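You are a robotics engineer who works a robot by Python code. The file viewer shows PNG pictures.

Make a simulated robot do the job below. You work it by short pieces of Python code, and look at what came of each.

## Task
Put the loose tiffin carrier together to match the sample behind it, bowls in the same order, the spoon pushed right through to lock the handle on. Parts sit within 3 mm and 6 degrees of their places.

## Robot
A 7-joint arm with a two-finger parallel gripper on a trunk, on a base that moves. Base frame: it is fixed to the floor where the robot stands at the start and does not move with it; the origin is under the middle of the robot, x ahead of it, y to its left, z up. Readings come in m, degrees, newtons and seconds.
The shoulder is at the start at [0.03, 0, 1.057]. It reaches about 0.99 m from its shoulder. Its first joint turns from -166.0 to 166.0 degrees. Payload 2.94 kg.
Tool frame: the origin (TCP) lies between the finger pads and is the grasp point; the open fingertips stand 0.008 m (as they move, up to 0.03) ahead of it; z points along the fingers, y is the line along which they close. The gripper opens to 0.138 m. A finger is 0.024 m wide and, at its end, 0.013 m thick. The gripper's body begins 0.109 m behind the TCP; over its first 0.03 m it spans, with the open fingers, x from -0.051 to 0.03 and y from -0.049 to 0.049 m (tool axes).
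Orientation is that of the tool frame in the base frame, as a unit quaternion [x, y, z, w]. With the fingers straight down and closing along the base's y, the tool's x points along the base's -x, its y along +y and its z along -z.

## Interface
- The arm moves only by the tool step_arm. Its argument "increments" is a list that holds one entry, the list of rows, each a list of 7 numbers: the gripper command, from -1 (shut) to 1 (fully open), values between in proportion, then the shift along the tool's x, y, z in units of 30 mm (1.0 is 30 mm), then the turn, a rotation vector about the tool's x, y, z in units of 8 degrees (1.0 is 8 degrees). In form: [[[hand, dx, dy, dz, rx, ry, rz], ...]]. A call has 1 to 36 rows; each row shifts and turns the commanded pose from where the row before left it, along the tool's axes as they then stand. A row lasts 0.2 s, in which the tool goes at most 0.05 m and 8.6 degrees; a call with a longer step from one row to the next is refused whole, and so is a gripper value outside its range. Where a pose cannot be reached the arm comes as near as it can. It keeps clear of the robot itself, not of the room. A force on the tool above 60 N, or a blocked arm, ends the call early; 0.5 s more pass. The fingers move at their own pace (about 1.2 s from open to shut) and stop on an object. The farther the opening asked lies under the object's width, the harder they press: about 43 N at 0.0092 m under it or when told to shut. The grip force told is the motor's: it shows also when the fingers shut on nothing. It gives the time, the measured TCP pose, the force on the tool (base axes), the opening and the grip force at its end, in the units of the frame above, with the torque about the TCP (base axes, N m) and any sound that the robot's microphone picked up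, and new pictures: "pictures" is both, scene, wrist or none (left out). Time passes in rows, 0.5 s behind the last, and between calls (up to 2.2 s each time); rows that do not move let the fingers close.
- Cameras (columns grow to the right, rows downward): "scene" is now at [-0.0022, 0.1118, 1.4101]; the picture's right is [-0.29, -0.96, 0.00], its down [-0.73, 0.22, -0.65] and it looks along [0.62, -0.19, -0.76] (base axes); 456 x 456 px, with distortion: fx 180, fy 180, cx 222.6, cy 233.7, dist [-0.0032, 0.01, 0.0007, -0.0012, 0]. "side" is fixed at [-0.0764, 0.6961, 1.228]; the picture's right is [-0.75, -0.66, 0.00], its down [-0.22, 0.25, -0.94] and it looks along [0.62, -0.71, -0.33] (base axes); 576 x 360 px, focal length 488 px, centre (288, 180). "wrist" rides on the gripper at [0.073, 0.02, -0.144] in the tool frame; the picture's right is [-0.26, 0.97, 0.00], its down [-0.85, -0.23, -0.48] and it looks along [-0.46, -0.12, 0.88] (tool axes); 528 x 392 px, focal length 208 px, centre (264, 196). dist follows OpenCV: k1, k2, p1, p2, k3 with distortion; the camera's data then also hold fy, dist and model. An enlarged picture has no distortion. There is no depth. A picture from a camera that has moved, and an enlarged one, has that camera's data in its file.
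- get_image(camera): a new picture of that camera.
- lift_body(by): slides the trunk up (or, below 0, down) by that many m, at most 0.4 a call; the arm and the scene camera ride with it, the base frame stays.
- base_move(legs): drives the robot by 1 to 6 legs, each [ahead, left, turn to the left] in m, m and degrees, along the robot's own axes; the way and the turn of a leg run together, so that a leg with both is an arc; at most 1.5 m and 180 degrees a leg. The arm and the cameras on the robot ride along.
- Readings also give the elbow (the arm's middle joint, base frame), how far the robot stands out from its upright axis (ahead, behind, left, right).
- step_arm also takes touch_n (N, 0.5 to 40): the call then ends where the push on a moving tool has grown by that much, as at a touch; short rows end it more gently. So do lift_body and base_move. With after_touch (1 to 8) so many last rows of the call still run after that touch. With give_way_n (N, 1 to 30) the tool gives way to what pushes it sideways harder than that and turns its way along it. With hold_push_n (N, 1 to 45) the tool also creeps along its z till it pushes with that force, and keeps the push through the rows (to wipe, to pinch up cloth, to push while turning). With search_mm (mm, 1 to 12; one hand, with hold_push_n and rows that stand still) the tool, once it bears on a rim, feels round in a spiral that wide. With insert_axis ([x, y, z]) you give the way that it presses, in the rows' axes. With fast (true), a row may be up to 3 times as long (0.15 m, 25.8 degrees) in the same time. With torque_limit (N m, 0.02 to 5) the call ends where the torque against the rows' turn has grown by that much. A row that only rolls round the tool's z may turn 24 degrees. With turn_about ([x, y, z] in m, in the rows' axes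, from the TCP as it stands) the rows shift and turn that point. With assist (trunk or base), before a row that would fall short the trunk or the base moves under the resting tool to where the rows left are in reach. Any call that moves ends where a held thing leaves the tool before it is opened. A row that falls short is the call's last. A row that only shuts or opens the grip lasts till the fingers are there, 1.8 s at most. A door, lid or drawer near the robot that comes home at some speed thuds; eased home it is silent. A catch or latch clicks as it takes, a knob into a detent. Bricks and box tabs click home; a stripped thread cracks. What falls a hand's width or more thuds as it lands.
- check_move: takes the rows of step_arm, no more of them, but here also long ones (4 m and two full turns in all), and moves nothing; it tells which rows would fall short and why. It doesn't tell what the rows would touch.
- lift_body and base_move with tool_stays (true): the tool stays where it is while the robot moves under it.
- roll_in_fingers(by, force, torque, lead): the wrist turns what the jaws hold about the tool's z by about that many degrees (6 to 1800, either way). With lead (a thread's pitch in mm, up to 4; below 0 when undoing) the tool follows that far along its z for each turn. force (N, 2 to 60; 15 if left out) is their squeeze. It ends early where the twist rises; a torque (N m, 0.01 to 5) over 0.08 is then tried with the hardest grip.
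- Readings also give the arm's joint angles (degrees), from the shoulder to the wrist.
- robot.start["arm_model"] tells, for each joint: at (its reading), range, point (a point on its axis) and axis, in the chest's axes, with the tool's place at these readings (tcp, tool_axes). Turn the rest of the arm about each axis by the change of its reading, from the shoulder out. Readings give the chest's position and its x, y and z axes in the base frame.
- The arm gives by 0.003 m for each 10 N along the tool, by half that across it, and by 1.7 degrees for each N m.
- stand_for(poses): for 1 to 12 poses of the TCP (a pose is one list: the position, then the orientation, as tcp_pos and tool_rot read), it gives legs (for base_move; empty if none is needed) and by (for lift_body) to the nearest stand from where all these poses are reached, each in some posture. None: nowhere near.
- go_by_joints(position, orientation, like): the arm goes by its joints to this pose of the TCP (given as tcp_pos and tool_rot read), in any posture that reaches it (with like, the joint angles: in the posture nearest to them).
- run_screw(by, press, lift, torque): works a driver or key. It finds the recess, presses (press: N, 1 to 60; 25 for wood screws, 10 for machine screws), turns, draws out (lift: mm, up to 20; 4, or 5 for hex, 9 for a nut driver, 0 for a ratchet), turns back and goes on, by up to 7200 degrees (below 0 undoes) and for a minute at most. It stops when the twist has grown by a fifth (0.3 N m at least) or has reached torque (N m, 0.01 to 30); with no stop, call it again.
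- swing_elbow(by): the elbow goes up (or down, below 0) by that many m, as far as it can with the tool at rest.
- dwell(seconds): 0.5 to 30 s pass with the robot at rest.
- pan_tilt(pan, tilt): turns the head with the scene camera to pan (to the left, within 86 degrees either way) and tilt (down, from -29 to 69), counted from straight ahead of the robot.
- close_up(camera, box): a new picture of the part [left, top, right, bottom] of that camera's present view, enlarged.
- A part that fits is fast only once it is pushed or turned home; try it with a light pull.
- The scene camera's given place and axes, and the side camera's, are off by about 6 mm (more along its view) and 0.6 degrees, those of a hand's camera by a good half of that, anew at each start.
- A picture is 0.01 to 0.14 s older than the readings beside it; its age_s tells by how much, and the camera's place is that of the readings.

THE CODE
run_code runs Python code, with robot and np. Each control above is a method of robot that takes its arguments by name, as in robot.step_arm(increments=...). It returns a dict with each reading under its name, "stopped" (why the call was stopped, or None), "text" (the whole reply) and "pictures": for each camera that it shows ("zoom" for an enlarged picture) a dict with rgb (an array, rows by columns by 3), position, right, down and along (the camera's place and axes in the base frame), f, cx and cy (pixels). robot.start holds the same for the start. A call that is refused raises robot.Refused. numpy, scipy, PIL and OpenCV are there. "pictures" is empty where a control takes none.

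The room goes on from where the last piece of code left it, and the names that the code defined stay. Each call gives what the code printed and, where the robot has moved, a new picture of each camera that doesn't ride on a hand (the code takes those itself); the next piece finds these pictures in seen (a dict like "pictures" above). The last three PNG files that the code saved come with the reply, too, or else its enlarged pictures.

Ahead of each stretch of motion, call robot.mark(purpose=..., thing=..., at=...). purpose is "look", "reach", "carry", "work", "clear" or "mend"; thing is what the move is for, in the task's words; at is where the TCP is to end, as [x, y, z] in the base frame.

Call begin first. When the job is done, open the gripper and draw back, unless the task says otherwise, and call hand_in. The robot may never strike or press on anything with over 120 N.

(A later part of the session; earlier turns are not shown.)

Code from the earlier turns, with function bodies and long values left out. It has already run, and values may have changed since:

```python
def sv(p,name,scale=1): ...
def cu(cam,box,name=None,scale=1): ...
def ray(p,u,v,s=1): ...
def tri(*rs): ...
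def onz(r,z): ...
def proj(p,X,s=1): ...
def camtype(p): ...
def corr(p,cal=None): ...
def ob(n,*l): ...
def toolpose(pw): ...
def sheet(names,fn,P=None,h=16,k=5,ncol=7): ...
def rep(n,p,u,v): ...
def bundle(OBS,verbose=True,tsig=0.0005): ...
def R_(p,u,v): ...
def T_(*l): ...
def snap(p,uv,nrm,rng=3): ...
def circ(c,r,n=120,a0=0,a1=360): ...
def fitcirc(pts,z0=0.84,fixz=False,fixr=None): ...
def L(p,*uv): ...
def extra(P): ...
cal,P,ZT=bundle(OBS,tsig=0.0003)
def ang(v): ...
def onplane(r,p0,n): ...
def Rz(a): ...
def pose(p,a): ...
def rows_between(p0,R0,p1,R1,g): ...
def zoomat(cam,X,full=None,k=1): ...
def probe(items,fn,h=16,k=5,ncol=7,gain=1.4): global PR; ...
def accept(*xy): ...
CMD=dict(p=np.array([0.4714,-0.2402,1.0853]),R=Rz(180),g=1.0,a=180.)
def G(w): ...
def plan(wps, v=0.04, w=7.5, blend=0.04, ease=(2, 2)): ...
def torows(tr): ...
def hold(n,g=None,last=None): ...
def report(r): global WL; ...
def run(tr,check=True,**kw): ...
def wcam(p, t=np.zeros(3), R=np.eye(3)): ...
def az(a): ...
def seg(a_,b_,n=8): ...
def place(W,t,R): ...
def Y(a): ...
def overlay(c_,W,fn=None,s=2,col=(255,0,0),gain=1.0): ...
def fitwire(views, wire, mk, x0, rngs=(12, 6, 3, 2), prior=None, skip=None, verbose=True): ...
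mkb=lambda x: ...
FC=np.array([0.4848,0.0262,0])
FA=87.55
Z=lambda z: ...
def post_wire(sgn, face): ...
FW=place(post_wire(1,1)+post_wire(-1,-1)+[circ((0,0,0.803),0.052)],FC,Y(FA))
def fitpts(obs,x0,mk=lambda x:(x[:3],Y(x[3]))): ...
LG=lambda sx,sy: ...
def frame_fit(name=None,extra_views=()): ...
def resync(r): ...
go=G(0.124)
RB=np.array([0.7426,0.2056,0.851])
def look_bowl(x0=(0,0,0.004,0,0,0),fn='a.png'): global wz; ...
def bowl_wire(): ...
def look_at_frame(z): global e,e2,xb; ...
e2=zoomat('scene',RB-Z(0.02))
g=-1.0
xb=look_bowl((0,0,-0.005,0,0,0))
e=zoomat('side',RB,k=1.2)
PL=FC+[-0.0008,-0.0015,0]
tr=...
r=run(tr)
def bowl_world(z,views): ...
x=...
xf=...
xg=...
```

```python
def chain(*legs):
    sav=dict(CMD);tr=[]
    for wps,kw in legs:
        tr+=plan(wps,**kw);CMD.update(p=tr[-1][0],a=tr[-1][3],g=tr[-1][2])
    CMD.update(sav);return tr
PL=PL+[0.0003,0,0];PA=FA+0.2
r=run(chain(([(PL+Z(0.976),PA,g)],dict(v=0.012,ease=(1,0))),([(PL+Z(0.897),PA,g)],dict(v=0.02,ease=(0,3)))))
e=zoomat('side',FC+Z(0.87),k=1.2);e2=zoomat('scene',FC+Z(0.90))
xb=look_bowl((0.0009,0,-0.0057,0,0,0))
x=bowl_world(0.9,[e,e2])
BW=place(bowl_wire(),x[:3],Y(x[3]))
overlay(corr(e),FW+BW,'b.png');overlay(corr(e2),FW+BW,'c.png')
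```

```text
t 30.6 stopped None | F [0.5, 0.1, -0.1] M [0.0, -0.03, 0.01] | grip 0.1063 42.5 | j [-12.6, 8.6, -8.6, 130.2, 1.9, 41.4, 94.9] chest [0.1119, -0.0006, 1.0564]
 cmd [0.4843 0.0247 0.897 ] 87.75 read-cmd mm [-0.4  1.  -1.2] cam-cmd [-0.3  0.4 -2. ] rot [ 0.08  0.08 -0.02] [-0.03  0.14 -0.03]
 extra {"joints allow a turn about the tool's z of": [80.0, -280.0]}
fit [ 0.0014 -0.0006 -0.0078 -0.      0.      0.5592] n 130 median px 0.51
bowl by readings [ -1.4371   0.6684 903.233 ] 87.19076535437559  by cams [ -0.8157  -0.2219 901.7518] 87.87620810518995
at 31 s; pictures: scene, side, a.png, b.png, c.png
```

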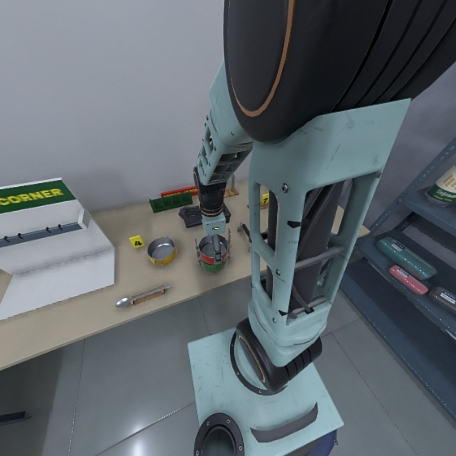

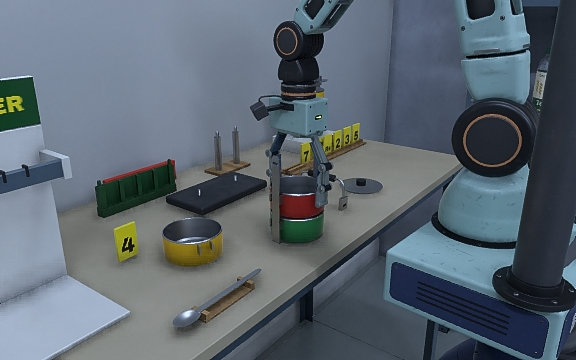

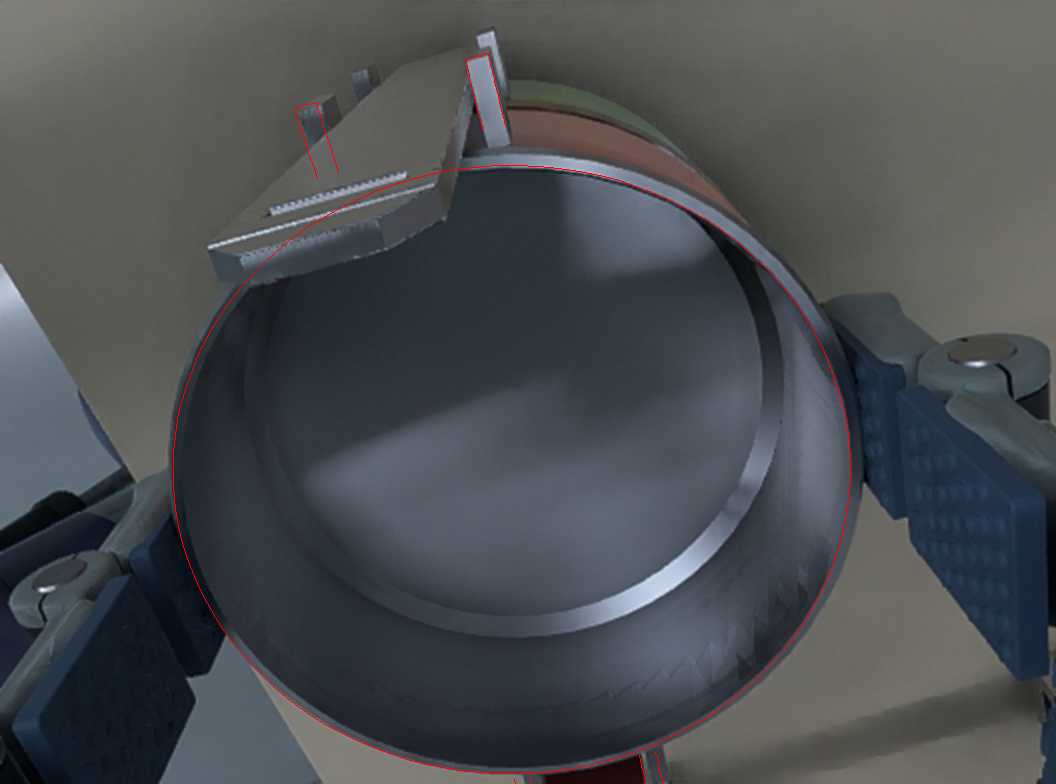

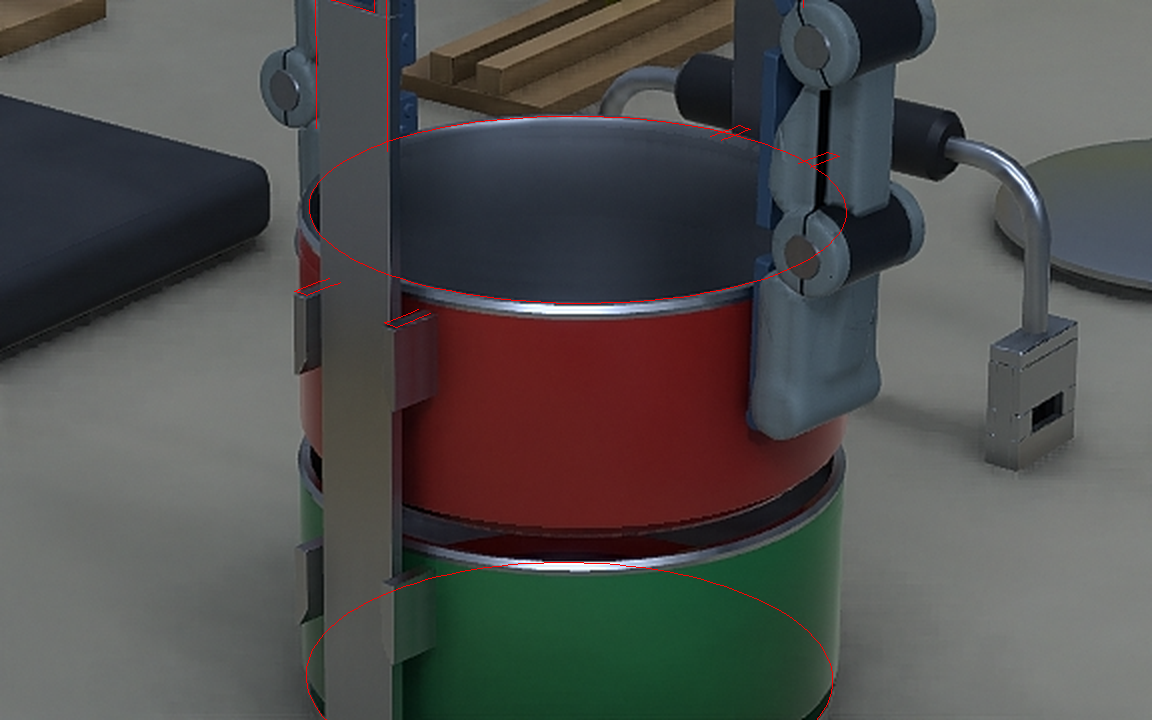

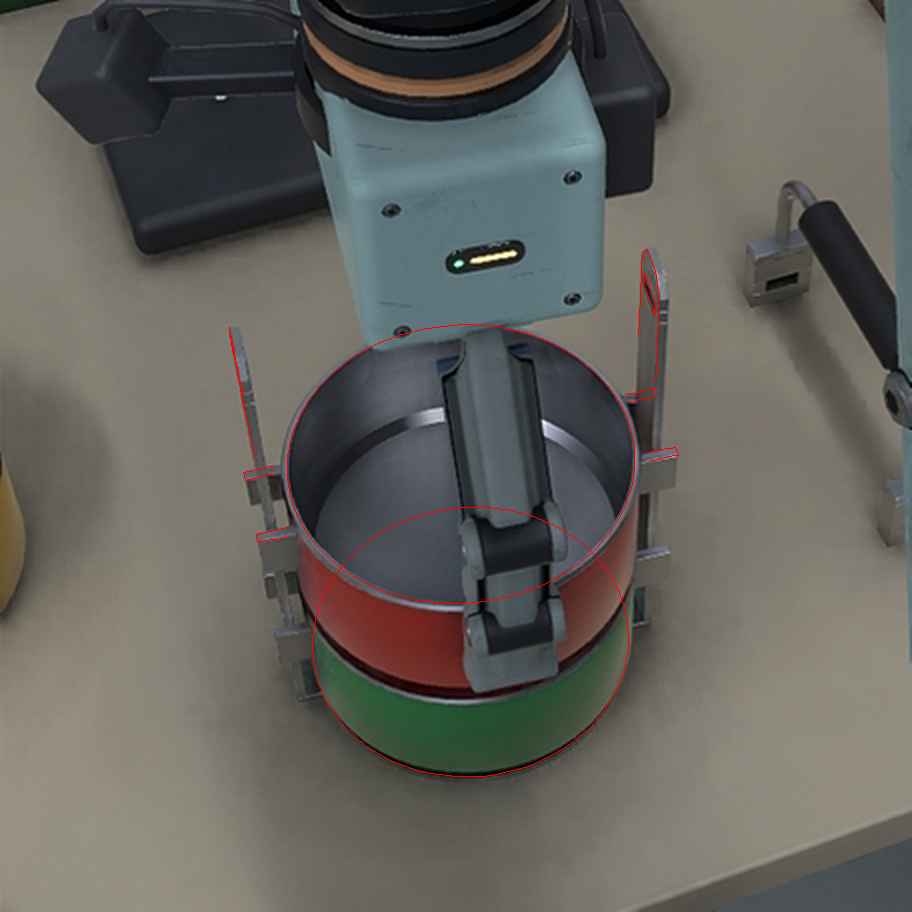

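```python
def touch_down(dz,n=4,step=0.003,shift=(0,0,0)):
    k=int(np.ceil(dz/step));p0=CMD['p']+shift
    r=run([(p0-Z(dz*(i+1)/k),CMD['R'],CMD['g'],CMD['a']) for i in range(k)],touch_n=n)
    if r['stopped']: CMD['p'][2]=resync(r)[2]
    print('z now',resync(r));return r
r=touch_down(0.014,shift=(0.0003,0,0))
e=zoomat('side',FC+Z(0.87),k=1.2);e2=zoomat('scene',FC+Z(0.90))
xb=np.array([0.0009,0,-0.0057,0,0,0])
x=bowl_world(0.9,[e,e2])
BW=place(bowl_wire(),x[:3],Y(x[3]))
overlay(corr(e),BW,'b.png');overlay(corr(e2),FW+BW,'c.png')
```

```text
t 31.9 stopped stopped in row 4: the force on the tool changed by as much as was asked; the commanded pose now lies on the row's line, as far along as the tool got | F [0.3, -0.6, 0.0] M [-0.01, 0.03, -0.02] | grip 0.1063 42.4 | j [-12.4, 9.5, -8.7, 130.4, 2.2, 40.3, 94.5] chest [0.1119, -0.0006, 1.0564]
 cmd [0.4846 0.0247 0.883 ] 87.75 read-cmd mm [-0.3  0.4  6.7] cam-cmd [-0.1  1.   6. ] rot [ 0.    0.16 -0.02] [ 0.09  0.14 -0.12]
 extra {"joints allow a turn about the tool's z of": [80.0, -280.0], 'stopped in row 4': "the force on the tool changed by as much as was asked; the commanded pose now lies on the row's line, as far along as the tool got"}
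z now [0.4844 0.0254 0.8894]
bowl by readings [ -0.3311   0.0974 895.0744] 87.75  by cams [ -0.5074  -1.2051 894.7402] 87.89563093932895
at 32 s; pictures: scene, side, b.png, c.png
```

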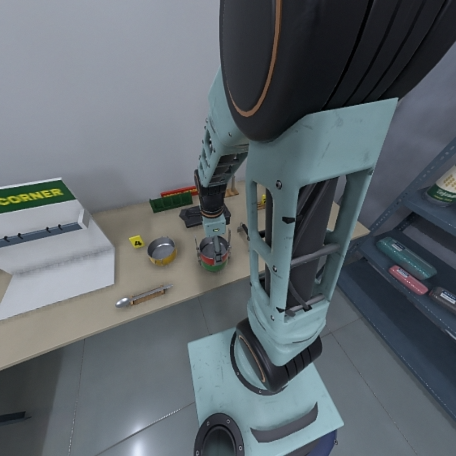

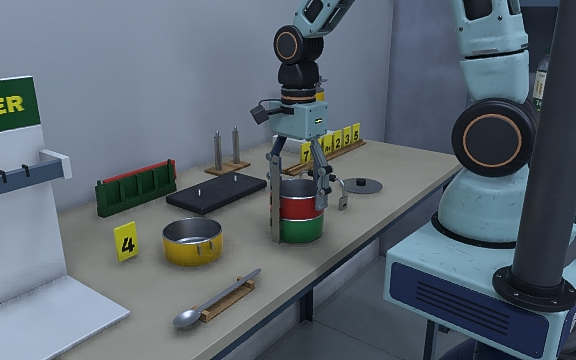

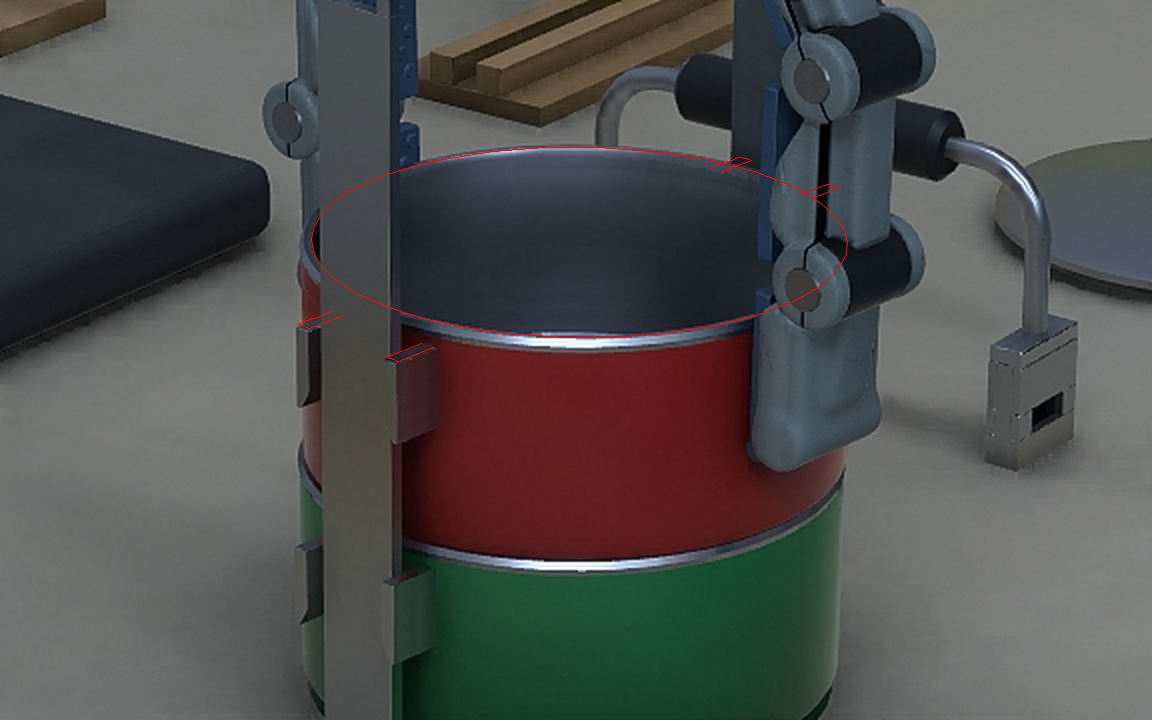

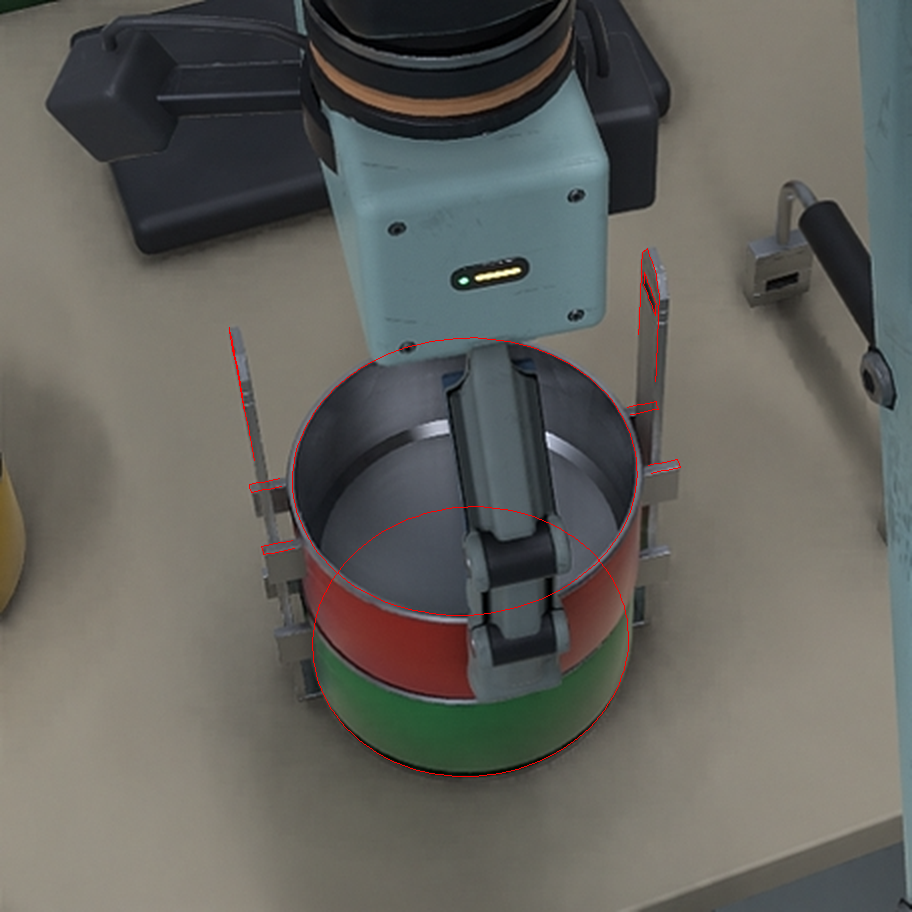

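```python
robot.mark(purpose='clear',thing='red bowl',at=(FC+Z(0.99)).tolist())
tr=hold(1,go);CMD['g']=go
tr+=plan([(np.r_[CMD['p'][:2],0.992],CMD['a'],go)],ease=(2,0))
r=run(tr)
YB=np.array([0.5696,0.2143,0.842])+[0,-0.0007,0.0005]
robot.mark(purpose='reach',thing='yellow bowl',at=YB.tolist())
tr=plan([(FC+[0.008,0.018,1.012],92,go),(YB+Z(0.155),158,go),(YB+Z(0.06),163.6,go),(YB,163.6,go)],blend=[0.02,0.06,0.02],ease=(1,3));print(len(tr))
r=run(tr)
xb=look_bowl((0,0,-0.005,0,0,0))
```

```text
t 33.8 stopped None | F [0.0, 0.0, -0.2] M [0.01, 0.05, 0.0] | grip 0.1241 0.0 | j [-13.0, -1.3, -8.5, 122.5, -0.3, 58.8, 96.9] chest [0.112, -0.0006, 1.0564]
 cmd [0.4846 0.0247 0.992 ] 87.75 read-cmd mm [-0.4  1.9  1.5] cam-cmd [0.4 0.4 2.4] rot [ 0.08  0.08 -0.02] [ 0.04 -0.05 -0.14]
 extra {"joints allow a turn about the tool's z of": [70.0, -270.0]}
15
t 37.2 stopped None | F [0.7, -0.1, -0.5] M [-0.01, -0.03, -0.01] | grip 0.1241 0.0 | j [-21.9, 31.2, 5.8, 106.1, -4.3, 42.8, 46.6] chest [0.1119, -0.0006, 1.0564]
 cmd [0.5696 0.2136 0.8425] 163.6 read-cmd mm [-1.4  0.8  0.2] cam-cmd [ 2.  -0.2 -0.3] rot [ 0.    0.   -0.04] [ 0.2  -0.   -0.03]
 extra {"joints allow a turn about the tool's z of": [180.0, -260.0]}
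fit [ 0.0005  0.0018 -0.0053  0.0022  0.0005  0.0162] n 158 median px 0.27
at 37 s; pictures: scene, side, a.png
```

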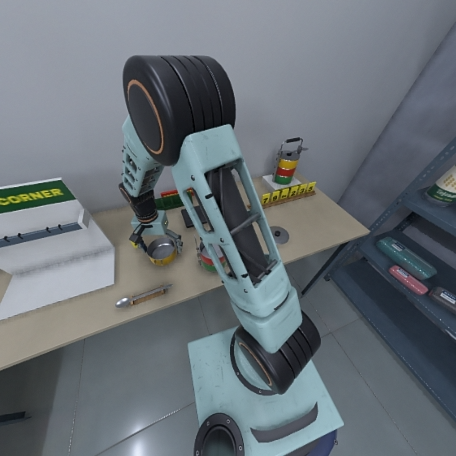

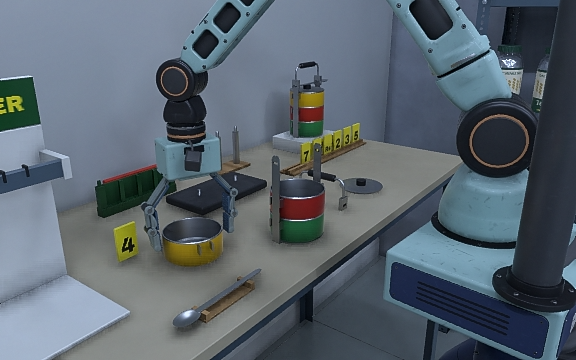

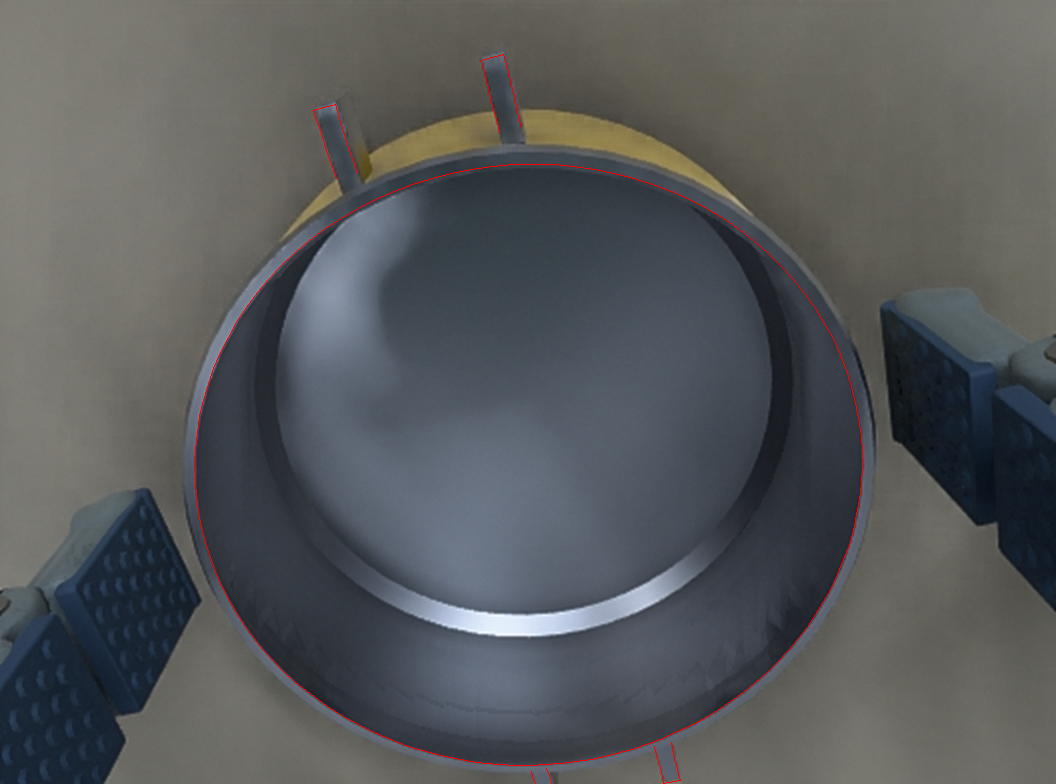

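```python
g=-1.0
r=run(hold(1,g))
robot.mark(purpose='carry',thing='yellow bowl',at=(FC+Z(0.933)).tolist())
PL=FC+[-0.0004,-0.0012,0]
tr=plan([(CMD['p']+Z(0.07),158,g),((0.553,0.18,1.043),122,g),(PL+Z(1.038),PA,g),(PL+Z(1.02),PA,g)],v=0.033,blend=[0.04,0.055,0.016],ease=(3,3));print(len(tr))
print([ (round(float(np.linalg.norm(q[0][:2]-P['postLtop'][:2])),3),round(float(q[0][2]),3)) for q in tr])
r=run(tr)
if not r['stopped']:
    xb=look_bowl((0.0005,0,-0.0053,0,0,0))
    e=zoomat('side',FC+Z(0.995),k=1.2);e2=zoomat('scene',FC+Z(0.995))
    x=bowl_world(0.9,[e,e2]);BW=place(bowl_wire(),x[:3],Y(x[3]))
    overlay(corr(e),FW+BW,'b.png');overlay(corr(e2),FW+BW,'c.png')
```

```text
t 38.3 stopped None | F [-0.6, 0.2, 1.4] M [0.02, 0.02, 0.01] | grip 0.1064 41.7 | j [-21.9, 31.2, 5.8, 106.1, -4.3, 42.8, 46.6] chest [0.1117, -0.0007, 1.0564]
 cmd [0.5696 0.2136 0.8425] 163.6 read-cmd mm [-1.3  0.8  0.6] cam-cmd [ 2.2 -0.3 -0. ] rot [ 0.1  -0.13 -0.04] [ 0.23 -0.04 -0.03]
 extra {'mean force': [-0.18, -0.03, 0.78], "joints allow a turn about the tool's z of": [180.0, -260.0]}
16
[(0.153, 0.85), (0.153, 0.866), (0.153, 0.889), (0.149, 0.919), (0.143, 0.948), (0.136, 0.973), (0.128, 0.998), (0.117, 1.019), (0.099, 1.034), (0.074, 1.041), (0.045, 1.041), (0.023, 1.04), (0.03, 1.039), (0.049, 1.038), (0.059, 1.028), (0.059, 1.02)]
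t 42.0 stopped None | F [0.0, -0.9, -1.5] M [0.04, -0.01, 0.01] | grip 0.1064 42.3 | j [-15.6, -3.0, -11.0, 119.6, -0.7, 63.4, 97.4] chest [0.1119, -0.0006, 1.0564]
 cmd [0.4844 0.025  1.02  ] 87.75 read-cmd mm [-0.4  1.   0.3] cam-cmd [ 0.7  0.5 -0.4] rot [-0.16  0.17 -0.02] [ 0.01  0.03 -0.22]
 extra {"joints allow a turn about the tool's z of": [70.0, -270.0]}
fit [ 0.0009 -0.0001 -0.0051  0.0014  0.0007  0.1521] n 160 median px 0.24
bowl by readings [  -0.2713    0.4152 1025.0065] 87.59793232279173  by cams [  -0.4462   -1.526  1024.6905] 87.50440372551604
at 42 s; pictures: scene, side, a.png, b.png, c.png
```

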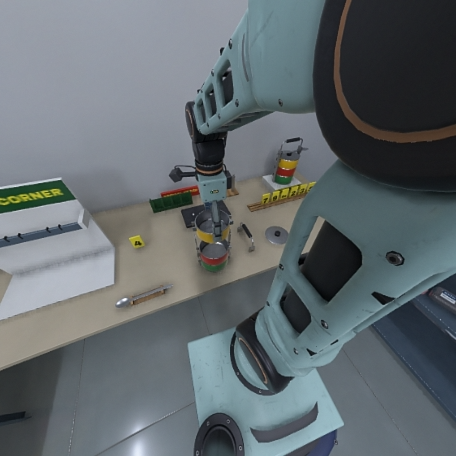

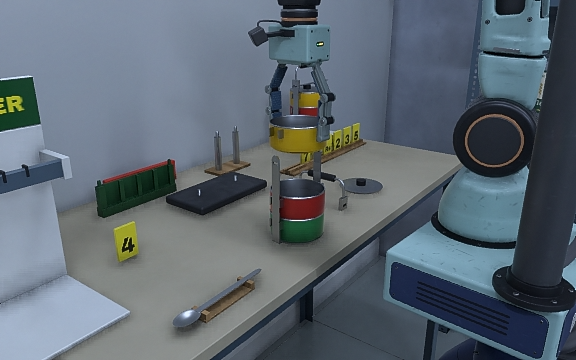

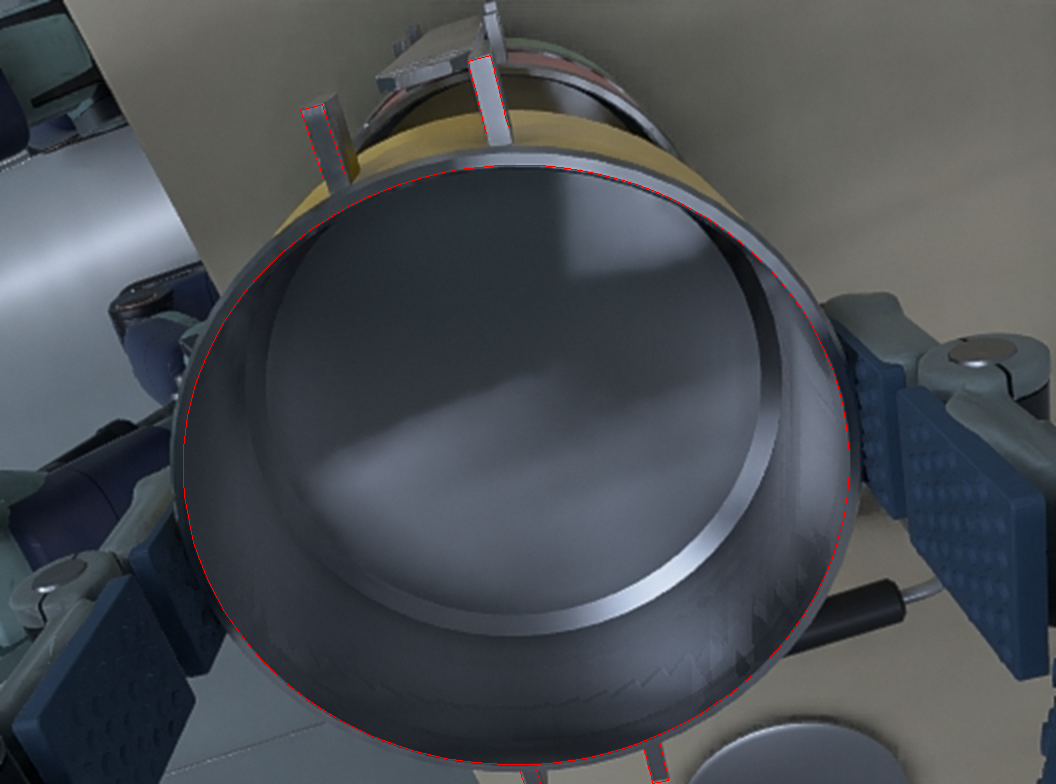

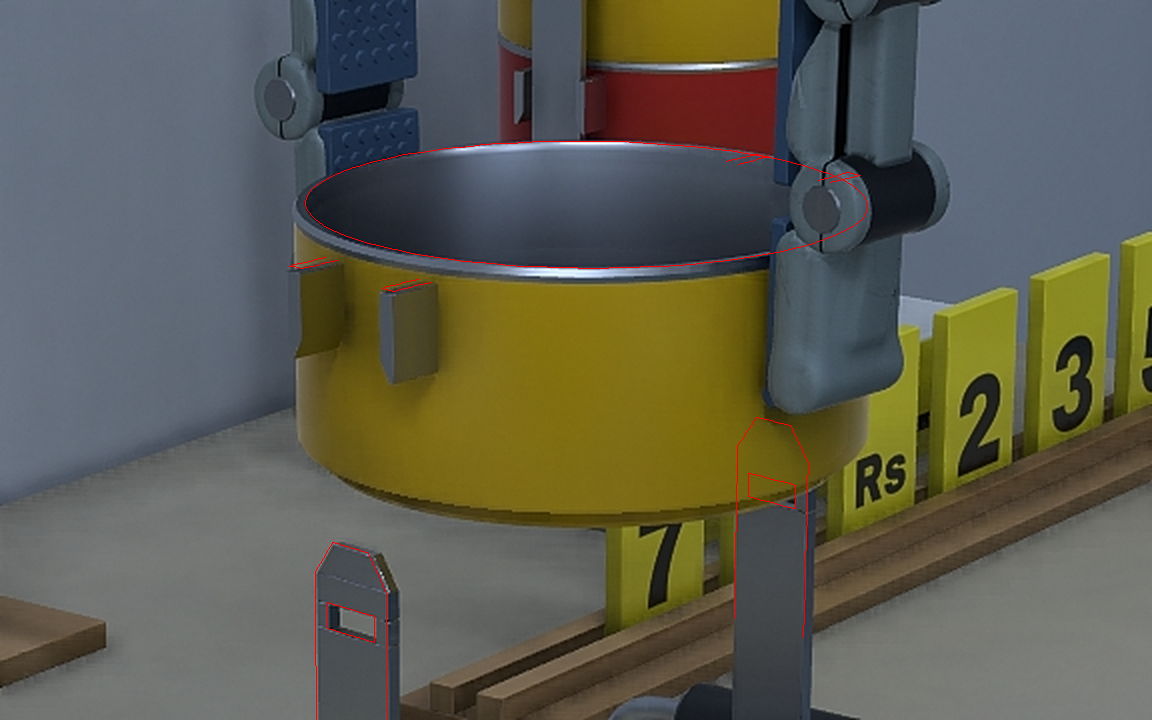

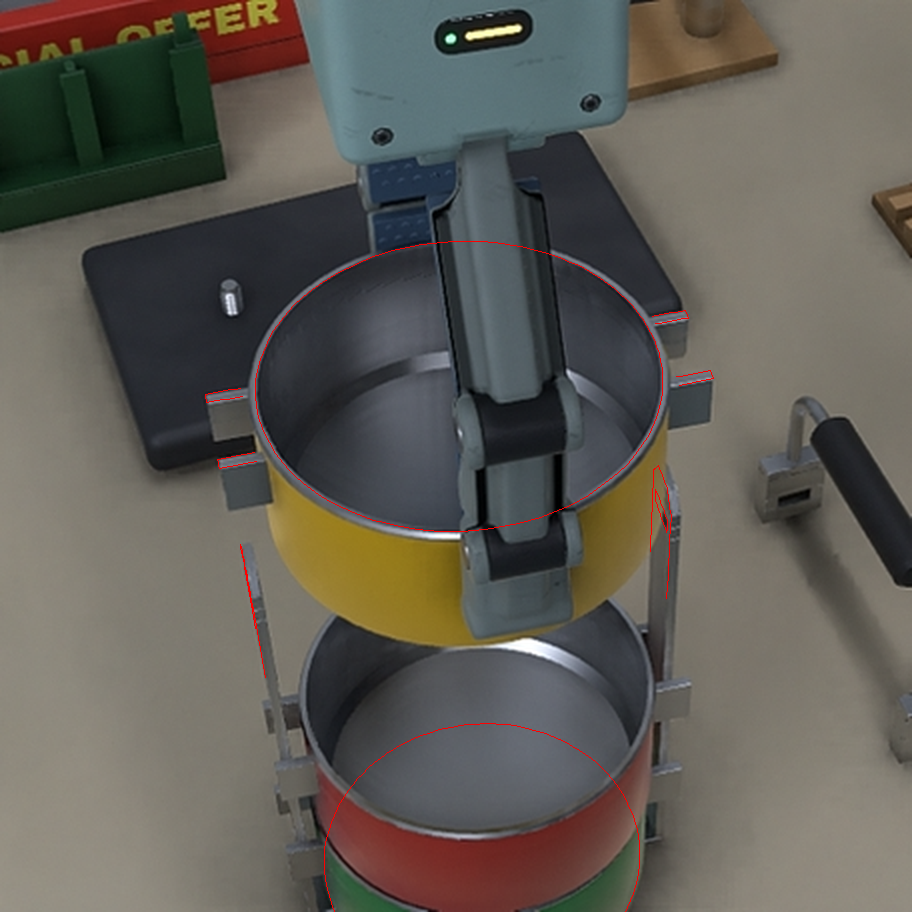

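```python
PL=PL+[0.0001,0.0009,0]
r=run(plan([(PL+Z(1.008),PA,g),(PL+Z(0.941),PA,g)],v=0.013,blend=0.005,ease=(1,2)))
r=touch_down(0.013)
e=zoomat('side',FC+Z(0.9),k=1.4);e2=zoomat('scene',FC+Z(0.90))
x=bowl_world(0.9,[e,e2])
BW=place(bowl_wire(),x[:3],Y(x[3]))
overlay(corr(e),BW,'b.png');overlay(corr(e2),FW+BW,'c.png')
```

```text
t 43.8 stopped None | F [0.9, -0.4, -0.4] M [-0.03, 0.01, -0.02] | grip 0.1064 42.0 | j [-15.1, 3.6, -10.8, 127.0, 0.9, 49.5, 96.1] chest [0.112, -0.0006, 1.0564]
 cmd [0.4845 0.0259 0.941 ] 87.75 read-cmd mm [0.1 1.5 0.4] cam-cmd [ 1.1  0.6 -1.8] rot [-0.08  0.08 -0.02] [ 0.04 -0.02 -0.11]
 extra {"joints allow a turn about the tool's z of": [70.0, -270.0]}
t 45.2 stopped stopped in row 4: the force on the tool changed by as much as was asked; the commanded pose now lies on the row's line, as far along as the tool got | F [-1.1, 1.0, 0.2] M [-0.01, -0.07, 0.01] | grip 0.1064 42.2 | j [-14.9, 4.3, -10.9, 127.6, 1.0, 48.1, 95.7] chest [0.1118, -0.0006, 1.0564]
 cmd [0.4845 0.0259 0.928 ] 87.75 read-cmd mm [-0.1 -0.1  4.7] cam-cmd [ 1.  -0.4  5.4] rot [-0.   -0.16 -0.18] [-0.07 -0.12 -0.14]
 extra {"joints allow a turn about the tool's z of": [70.0, -270.0], 'stopped in row 4': "the force on the tool changed by as much as was asked; the commanded pose now lies on the row's line, as far along as the tool got"}
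z now [0.4849 0.0257 0.9331]
bowl by readings [  0.1125   0.3513 938.1262] 87.59793232279173  by cams [  0.1113  -0.5398 938.673 ] 87.75602885060863
at 45 s; pictures: scene, side, b.png, c.png
```

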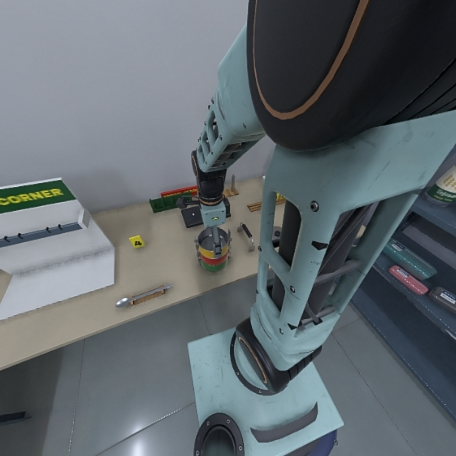

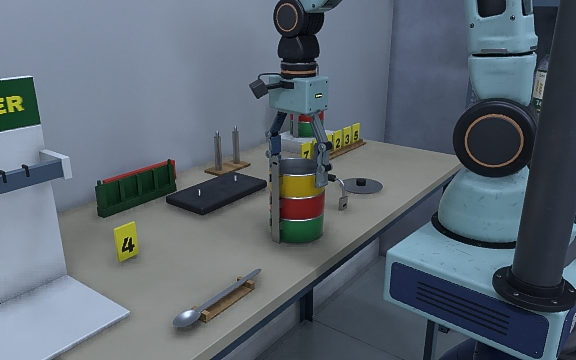

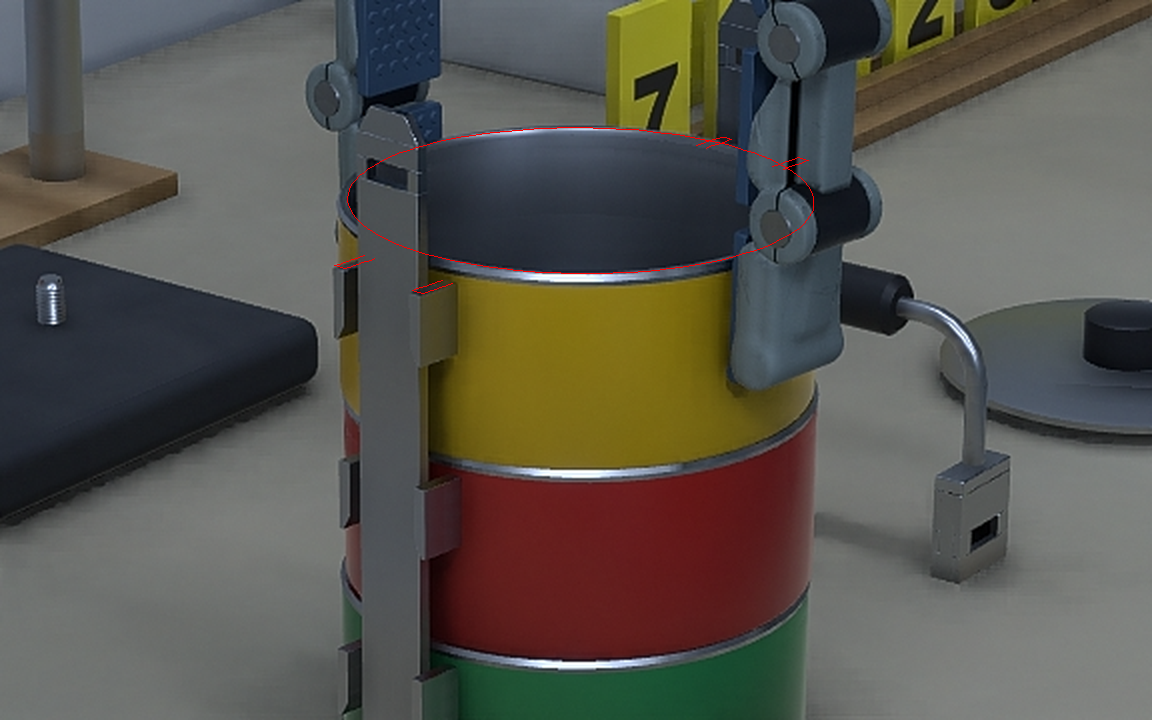

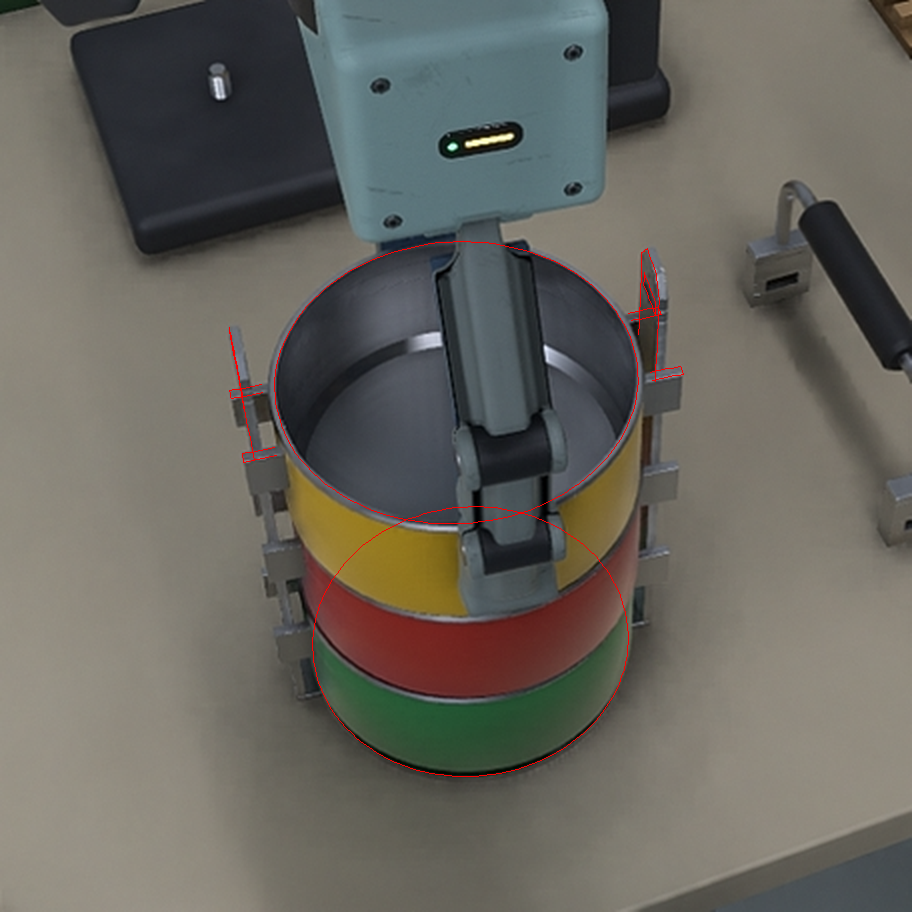

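```python
robot.mark(purpose='clear',thing='yellow bowl',at=(FC+Z(0.99)).tolist())
tr=hold(1,go);CMD['g']=go
tr+=plan([(np.r_[CMD['p'][:2],0.985],CMD['a'],go)],ease=(2,0))
r=run(tr)
LD=np.array([0.5304,-0.2732,0.842]);gn=G(0.048)
robot.mark(purpose='reach',thing='lid',at=LD.tolist())
tr=plan([(FC+[0,-0.02,1.005],PA,go),((0.495,-0.10,1.005),PA,go),(LD+Z(0.09),PA,gn),(LD,PA,gn)],blend=[0.02,0.04,0.05],ease=(1,3));print(len(tr))
r=run(tr)
e=zoomat('side',LD-Z(0.01));sv(e,'b.png',2)
wz=cu('wrist',[165,80,375,236])
LW=[circ((0,0,0),0.0531),circ((0,0,0.0132),0.012,40)]
xl=fitwire([wcam(wz)],LW,mkb,[0,0,0.036,0,0,0],rngs=(12,8,5,3,2),prior=[.004,.004,.001,.02,.02,.1])
overlay(wcam(wz),place(LW,*mkb(xl)),'a.png')
```

```text
t 46.7 stopped None | F [0.5, 0.3, 0.5] M [-0.02, 0.01, 0.02] | grip 0.1244 0.1 | j [-15.0, -1.1, -10.6, 123.5, -0.3, 57.3, 96.9] chest [0.1119, -0.0006, 1.0564]
 cmd [0.4845 0.0259 0.985 ] 87.75 read-cmd mm [-1.6 -0.9  1. ] cam-cmd [-1.2 -0.8  0.6] rot [ 0.08 -0.24 -0.18] [ 0.1  -0.18 -0.13]
 extra {"joints allow a turn about the tool's z of": [70.0, -270.0]}
13
t 49.9 stopped None | F [-1.4, -0.3, -0.6] M [0.0, 0.01, 0.0] | grip 0.0484 0.1 | j [17.3, 32.3, -22.7, 107.1, 17.6, 43.9, 42.7] chest [0.1118, -0.0006, 1.0564]
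 cmd [ 0.5304 -0.2732  0.842 ] 87.75 read-cmd mm [-0.8  0.1  0.3] cam-cmd [-1.6 -0.4  1. ] rot [ 0.08 -0.24 -0.18] [ 0.18 -0.09 -0.2 ]
 extra {"joints allow a turn about the tool's z of": [160.0, -280.0]}
fit [0.002  0.0008 0.0368 0.0005 0.0003 0.    ] n 135 median px 0.25
at 50 s; pictures: scene, side, b.png, a.png
```

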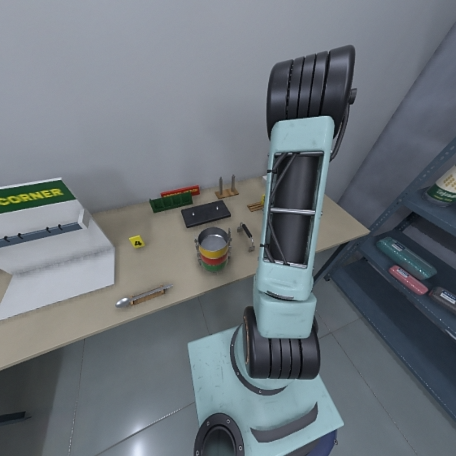

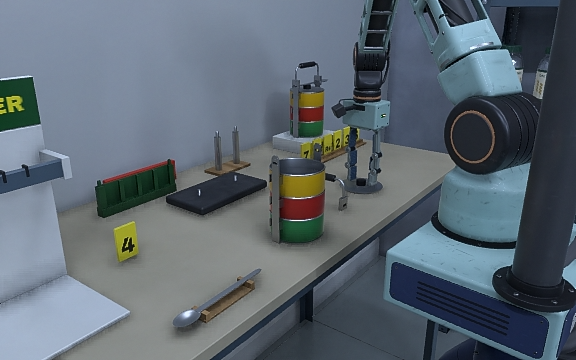

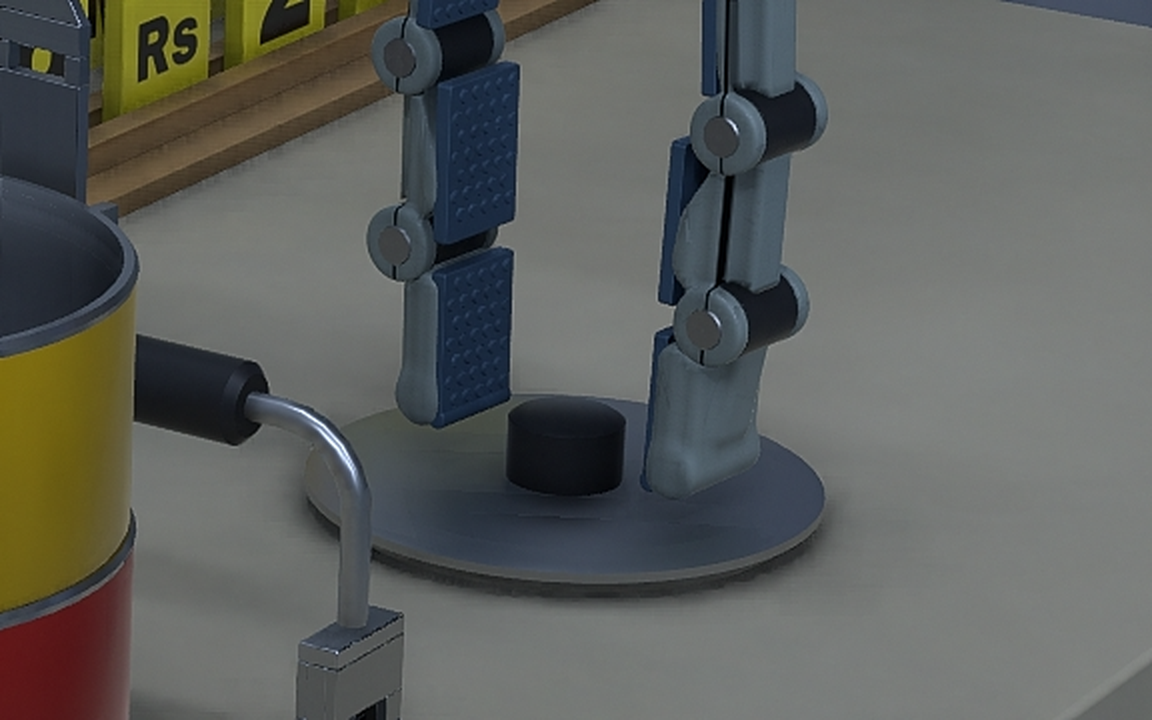

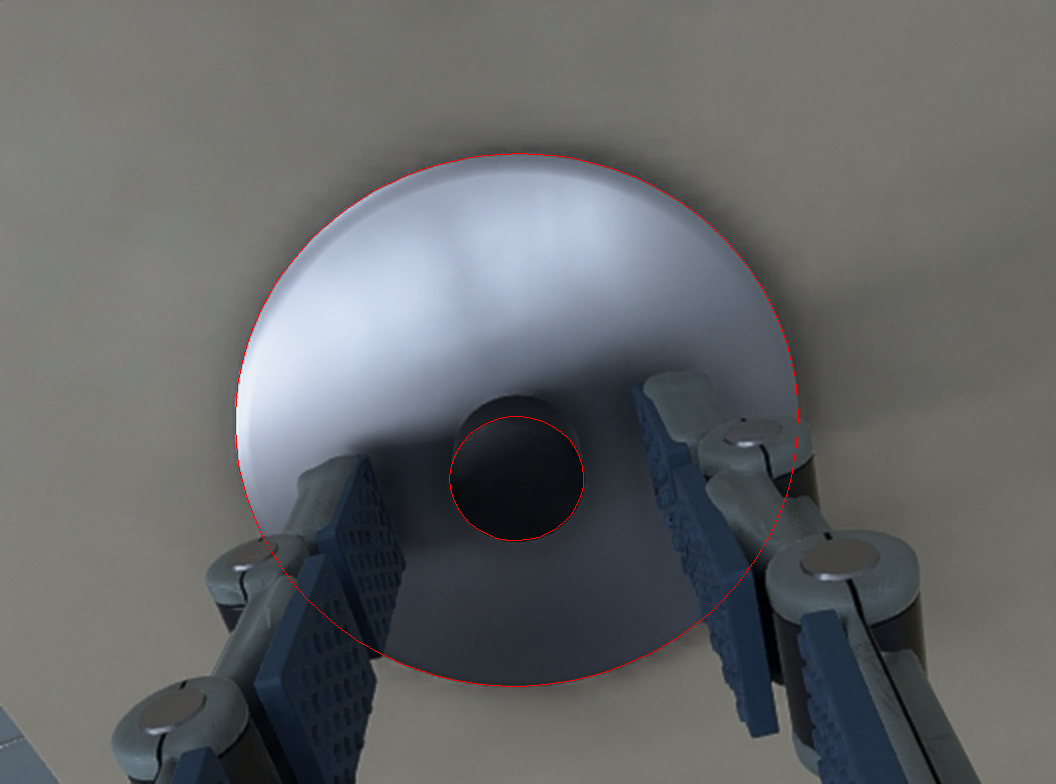

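```python
tgt=CMD['p']+CMD['R']@np.array([0.002,0.0008,0.0033])
tr=[(tgt,CMD['R'],G(0.036),CMD['a'])];tr+=hold(1,-1.0,tr[-1])
r=run(tr);g=-1.0
robot.mark(purpose='carry',thing='lid',at=(FC+Z(0.974)).tolist())
PL=FC+[0.0003,0.0003,0]
tr=plan([(CMD['p']+Z(0.075),PA,g),((0.50,-0.14,1.04),PA,g),(PL+Z(1.034),PA,g),(PL+Z(1.017),PA,g)],v=0.035,blend=[0.04,0.05,0.016],ease=(3,3));print(len(tr))
print([ (round(float(np.linalg.norm(q[0][:2]-P['postRtop'][:2])),3),round(float(q[0][2]),3)) for q in tr])
r=run(tr)
def lid_look():
    global xl,e,e2
    wz=cu('wrist',[165,80,375,236])
    xl=fitwire([wcam(wz)],LW,mkb,[0,0,0.0335,0,0,0],rngs=(8,5,3,2),prior=[.004,.004,.001,.02,.02,.1])
    overlay(wcam(wz),place(LW,*mkb(xl)),'a.png')
    tw,Rw=toolpose(WL);x0=resync(r)+Rw@xl[:3]
    e=zoomat('side',x0,k=1.2);e2=zoomat('scene',x0)
    x=fitwire([corr(e),corr(e2)],LW[:1],lambda x:(x,np.eye(3)),x0,rngs=(4,3,2))
    print('lid',(x0-FC)*1000,(x-FC)*1000)
    overlay(corr(e),FW+place(LW,x,np.eye(3)),'b.png');overlay(corr(e2),FW+place(LW,x,np.eye(3)),'c.png')
if not r['stopped']: lid_look()
```

```text
t 50.7 stopped None | F [-0.3, 0.7, 0.4] M [0.02, -0.02, -0.03] | grip 0.0236 42.9 | j [17.0, 32.6, -22.6, 107.1, 17.7, 43.6, 43.1] chest [0.1119, -0.0006, 1.0564]
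 cmd [ 0.5313 -0.2712  0.8387] 87.75 read-cmd mm [-0.7  0.7  2.6] cam-cmd [ 0.  -0.4  1.6] rot [ 0.08 -0.24 -0.18] [ 0.13 -0.16 -0.22]
 extra {"joints allow a turn about the tool's z of": [160.0, -280.0]}
16
[(0.245, 0.847), (0.245, 0.863), (0.244, 0.888), (0.233, 0.919), (0.212, 0.944), (0.188, 0.967), (0.164, 0.989), (0.14, 1.012), (0.112, 1.029), (0.08, 1.037), (0.047, 1.038), (0.016, 1.037), (0.021, 1.035), (0.045, 1.034), (0.057, 1.025), (0.058, 1.017)]
t 54.3 stopped None | F [0.6, -0.2, -1.3] M [0.0, 0.0, 0.01] | grip 0.0236 42.9 | j [-14.1, -2.6, -9.1, 119.3, -0.4, 63.3, 97.6] chest [0.112, -0.0006, 1.0564]
 cmd [0.4851 0.0265 1.017 ] 87.75 read-cmd mm [2.4 3.6 1.5] cam-cmd [2.  0.6 2.5] rot [ 0.    0.16 -0.26] [-0.01  0.05 -0.26]
 extra {"joints allow a turn about the tool's z of": [70.0, -270.0]}
fit [-0.0006 -0.0001  0.0342 -0.0001  0.0008  0.    ] n 138 median px 0.25
fit [0.4865 0.0265 0.9847] n 211 median px 0.48
lid [  2.3027   1.7823 984.7777] [  1.6604   0.2508 984.6507]
at 54 s; pictures: scene, side, a.png, b.png, c.png
```

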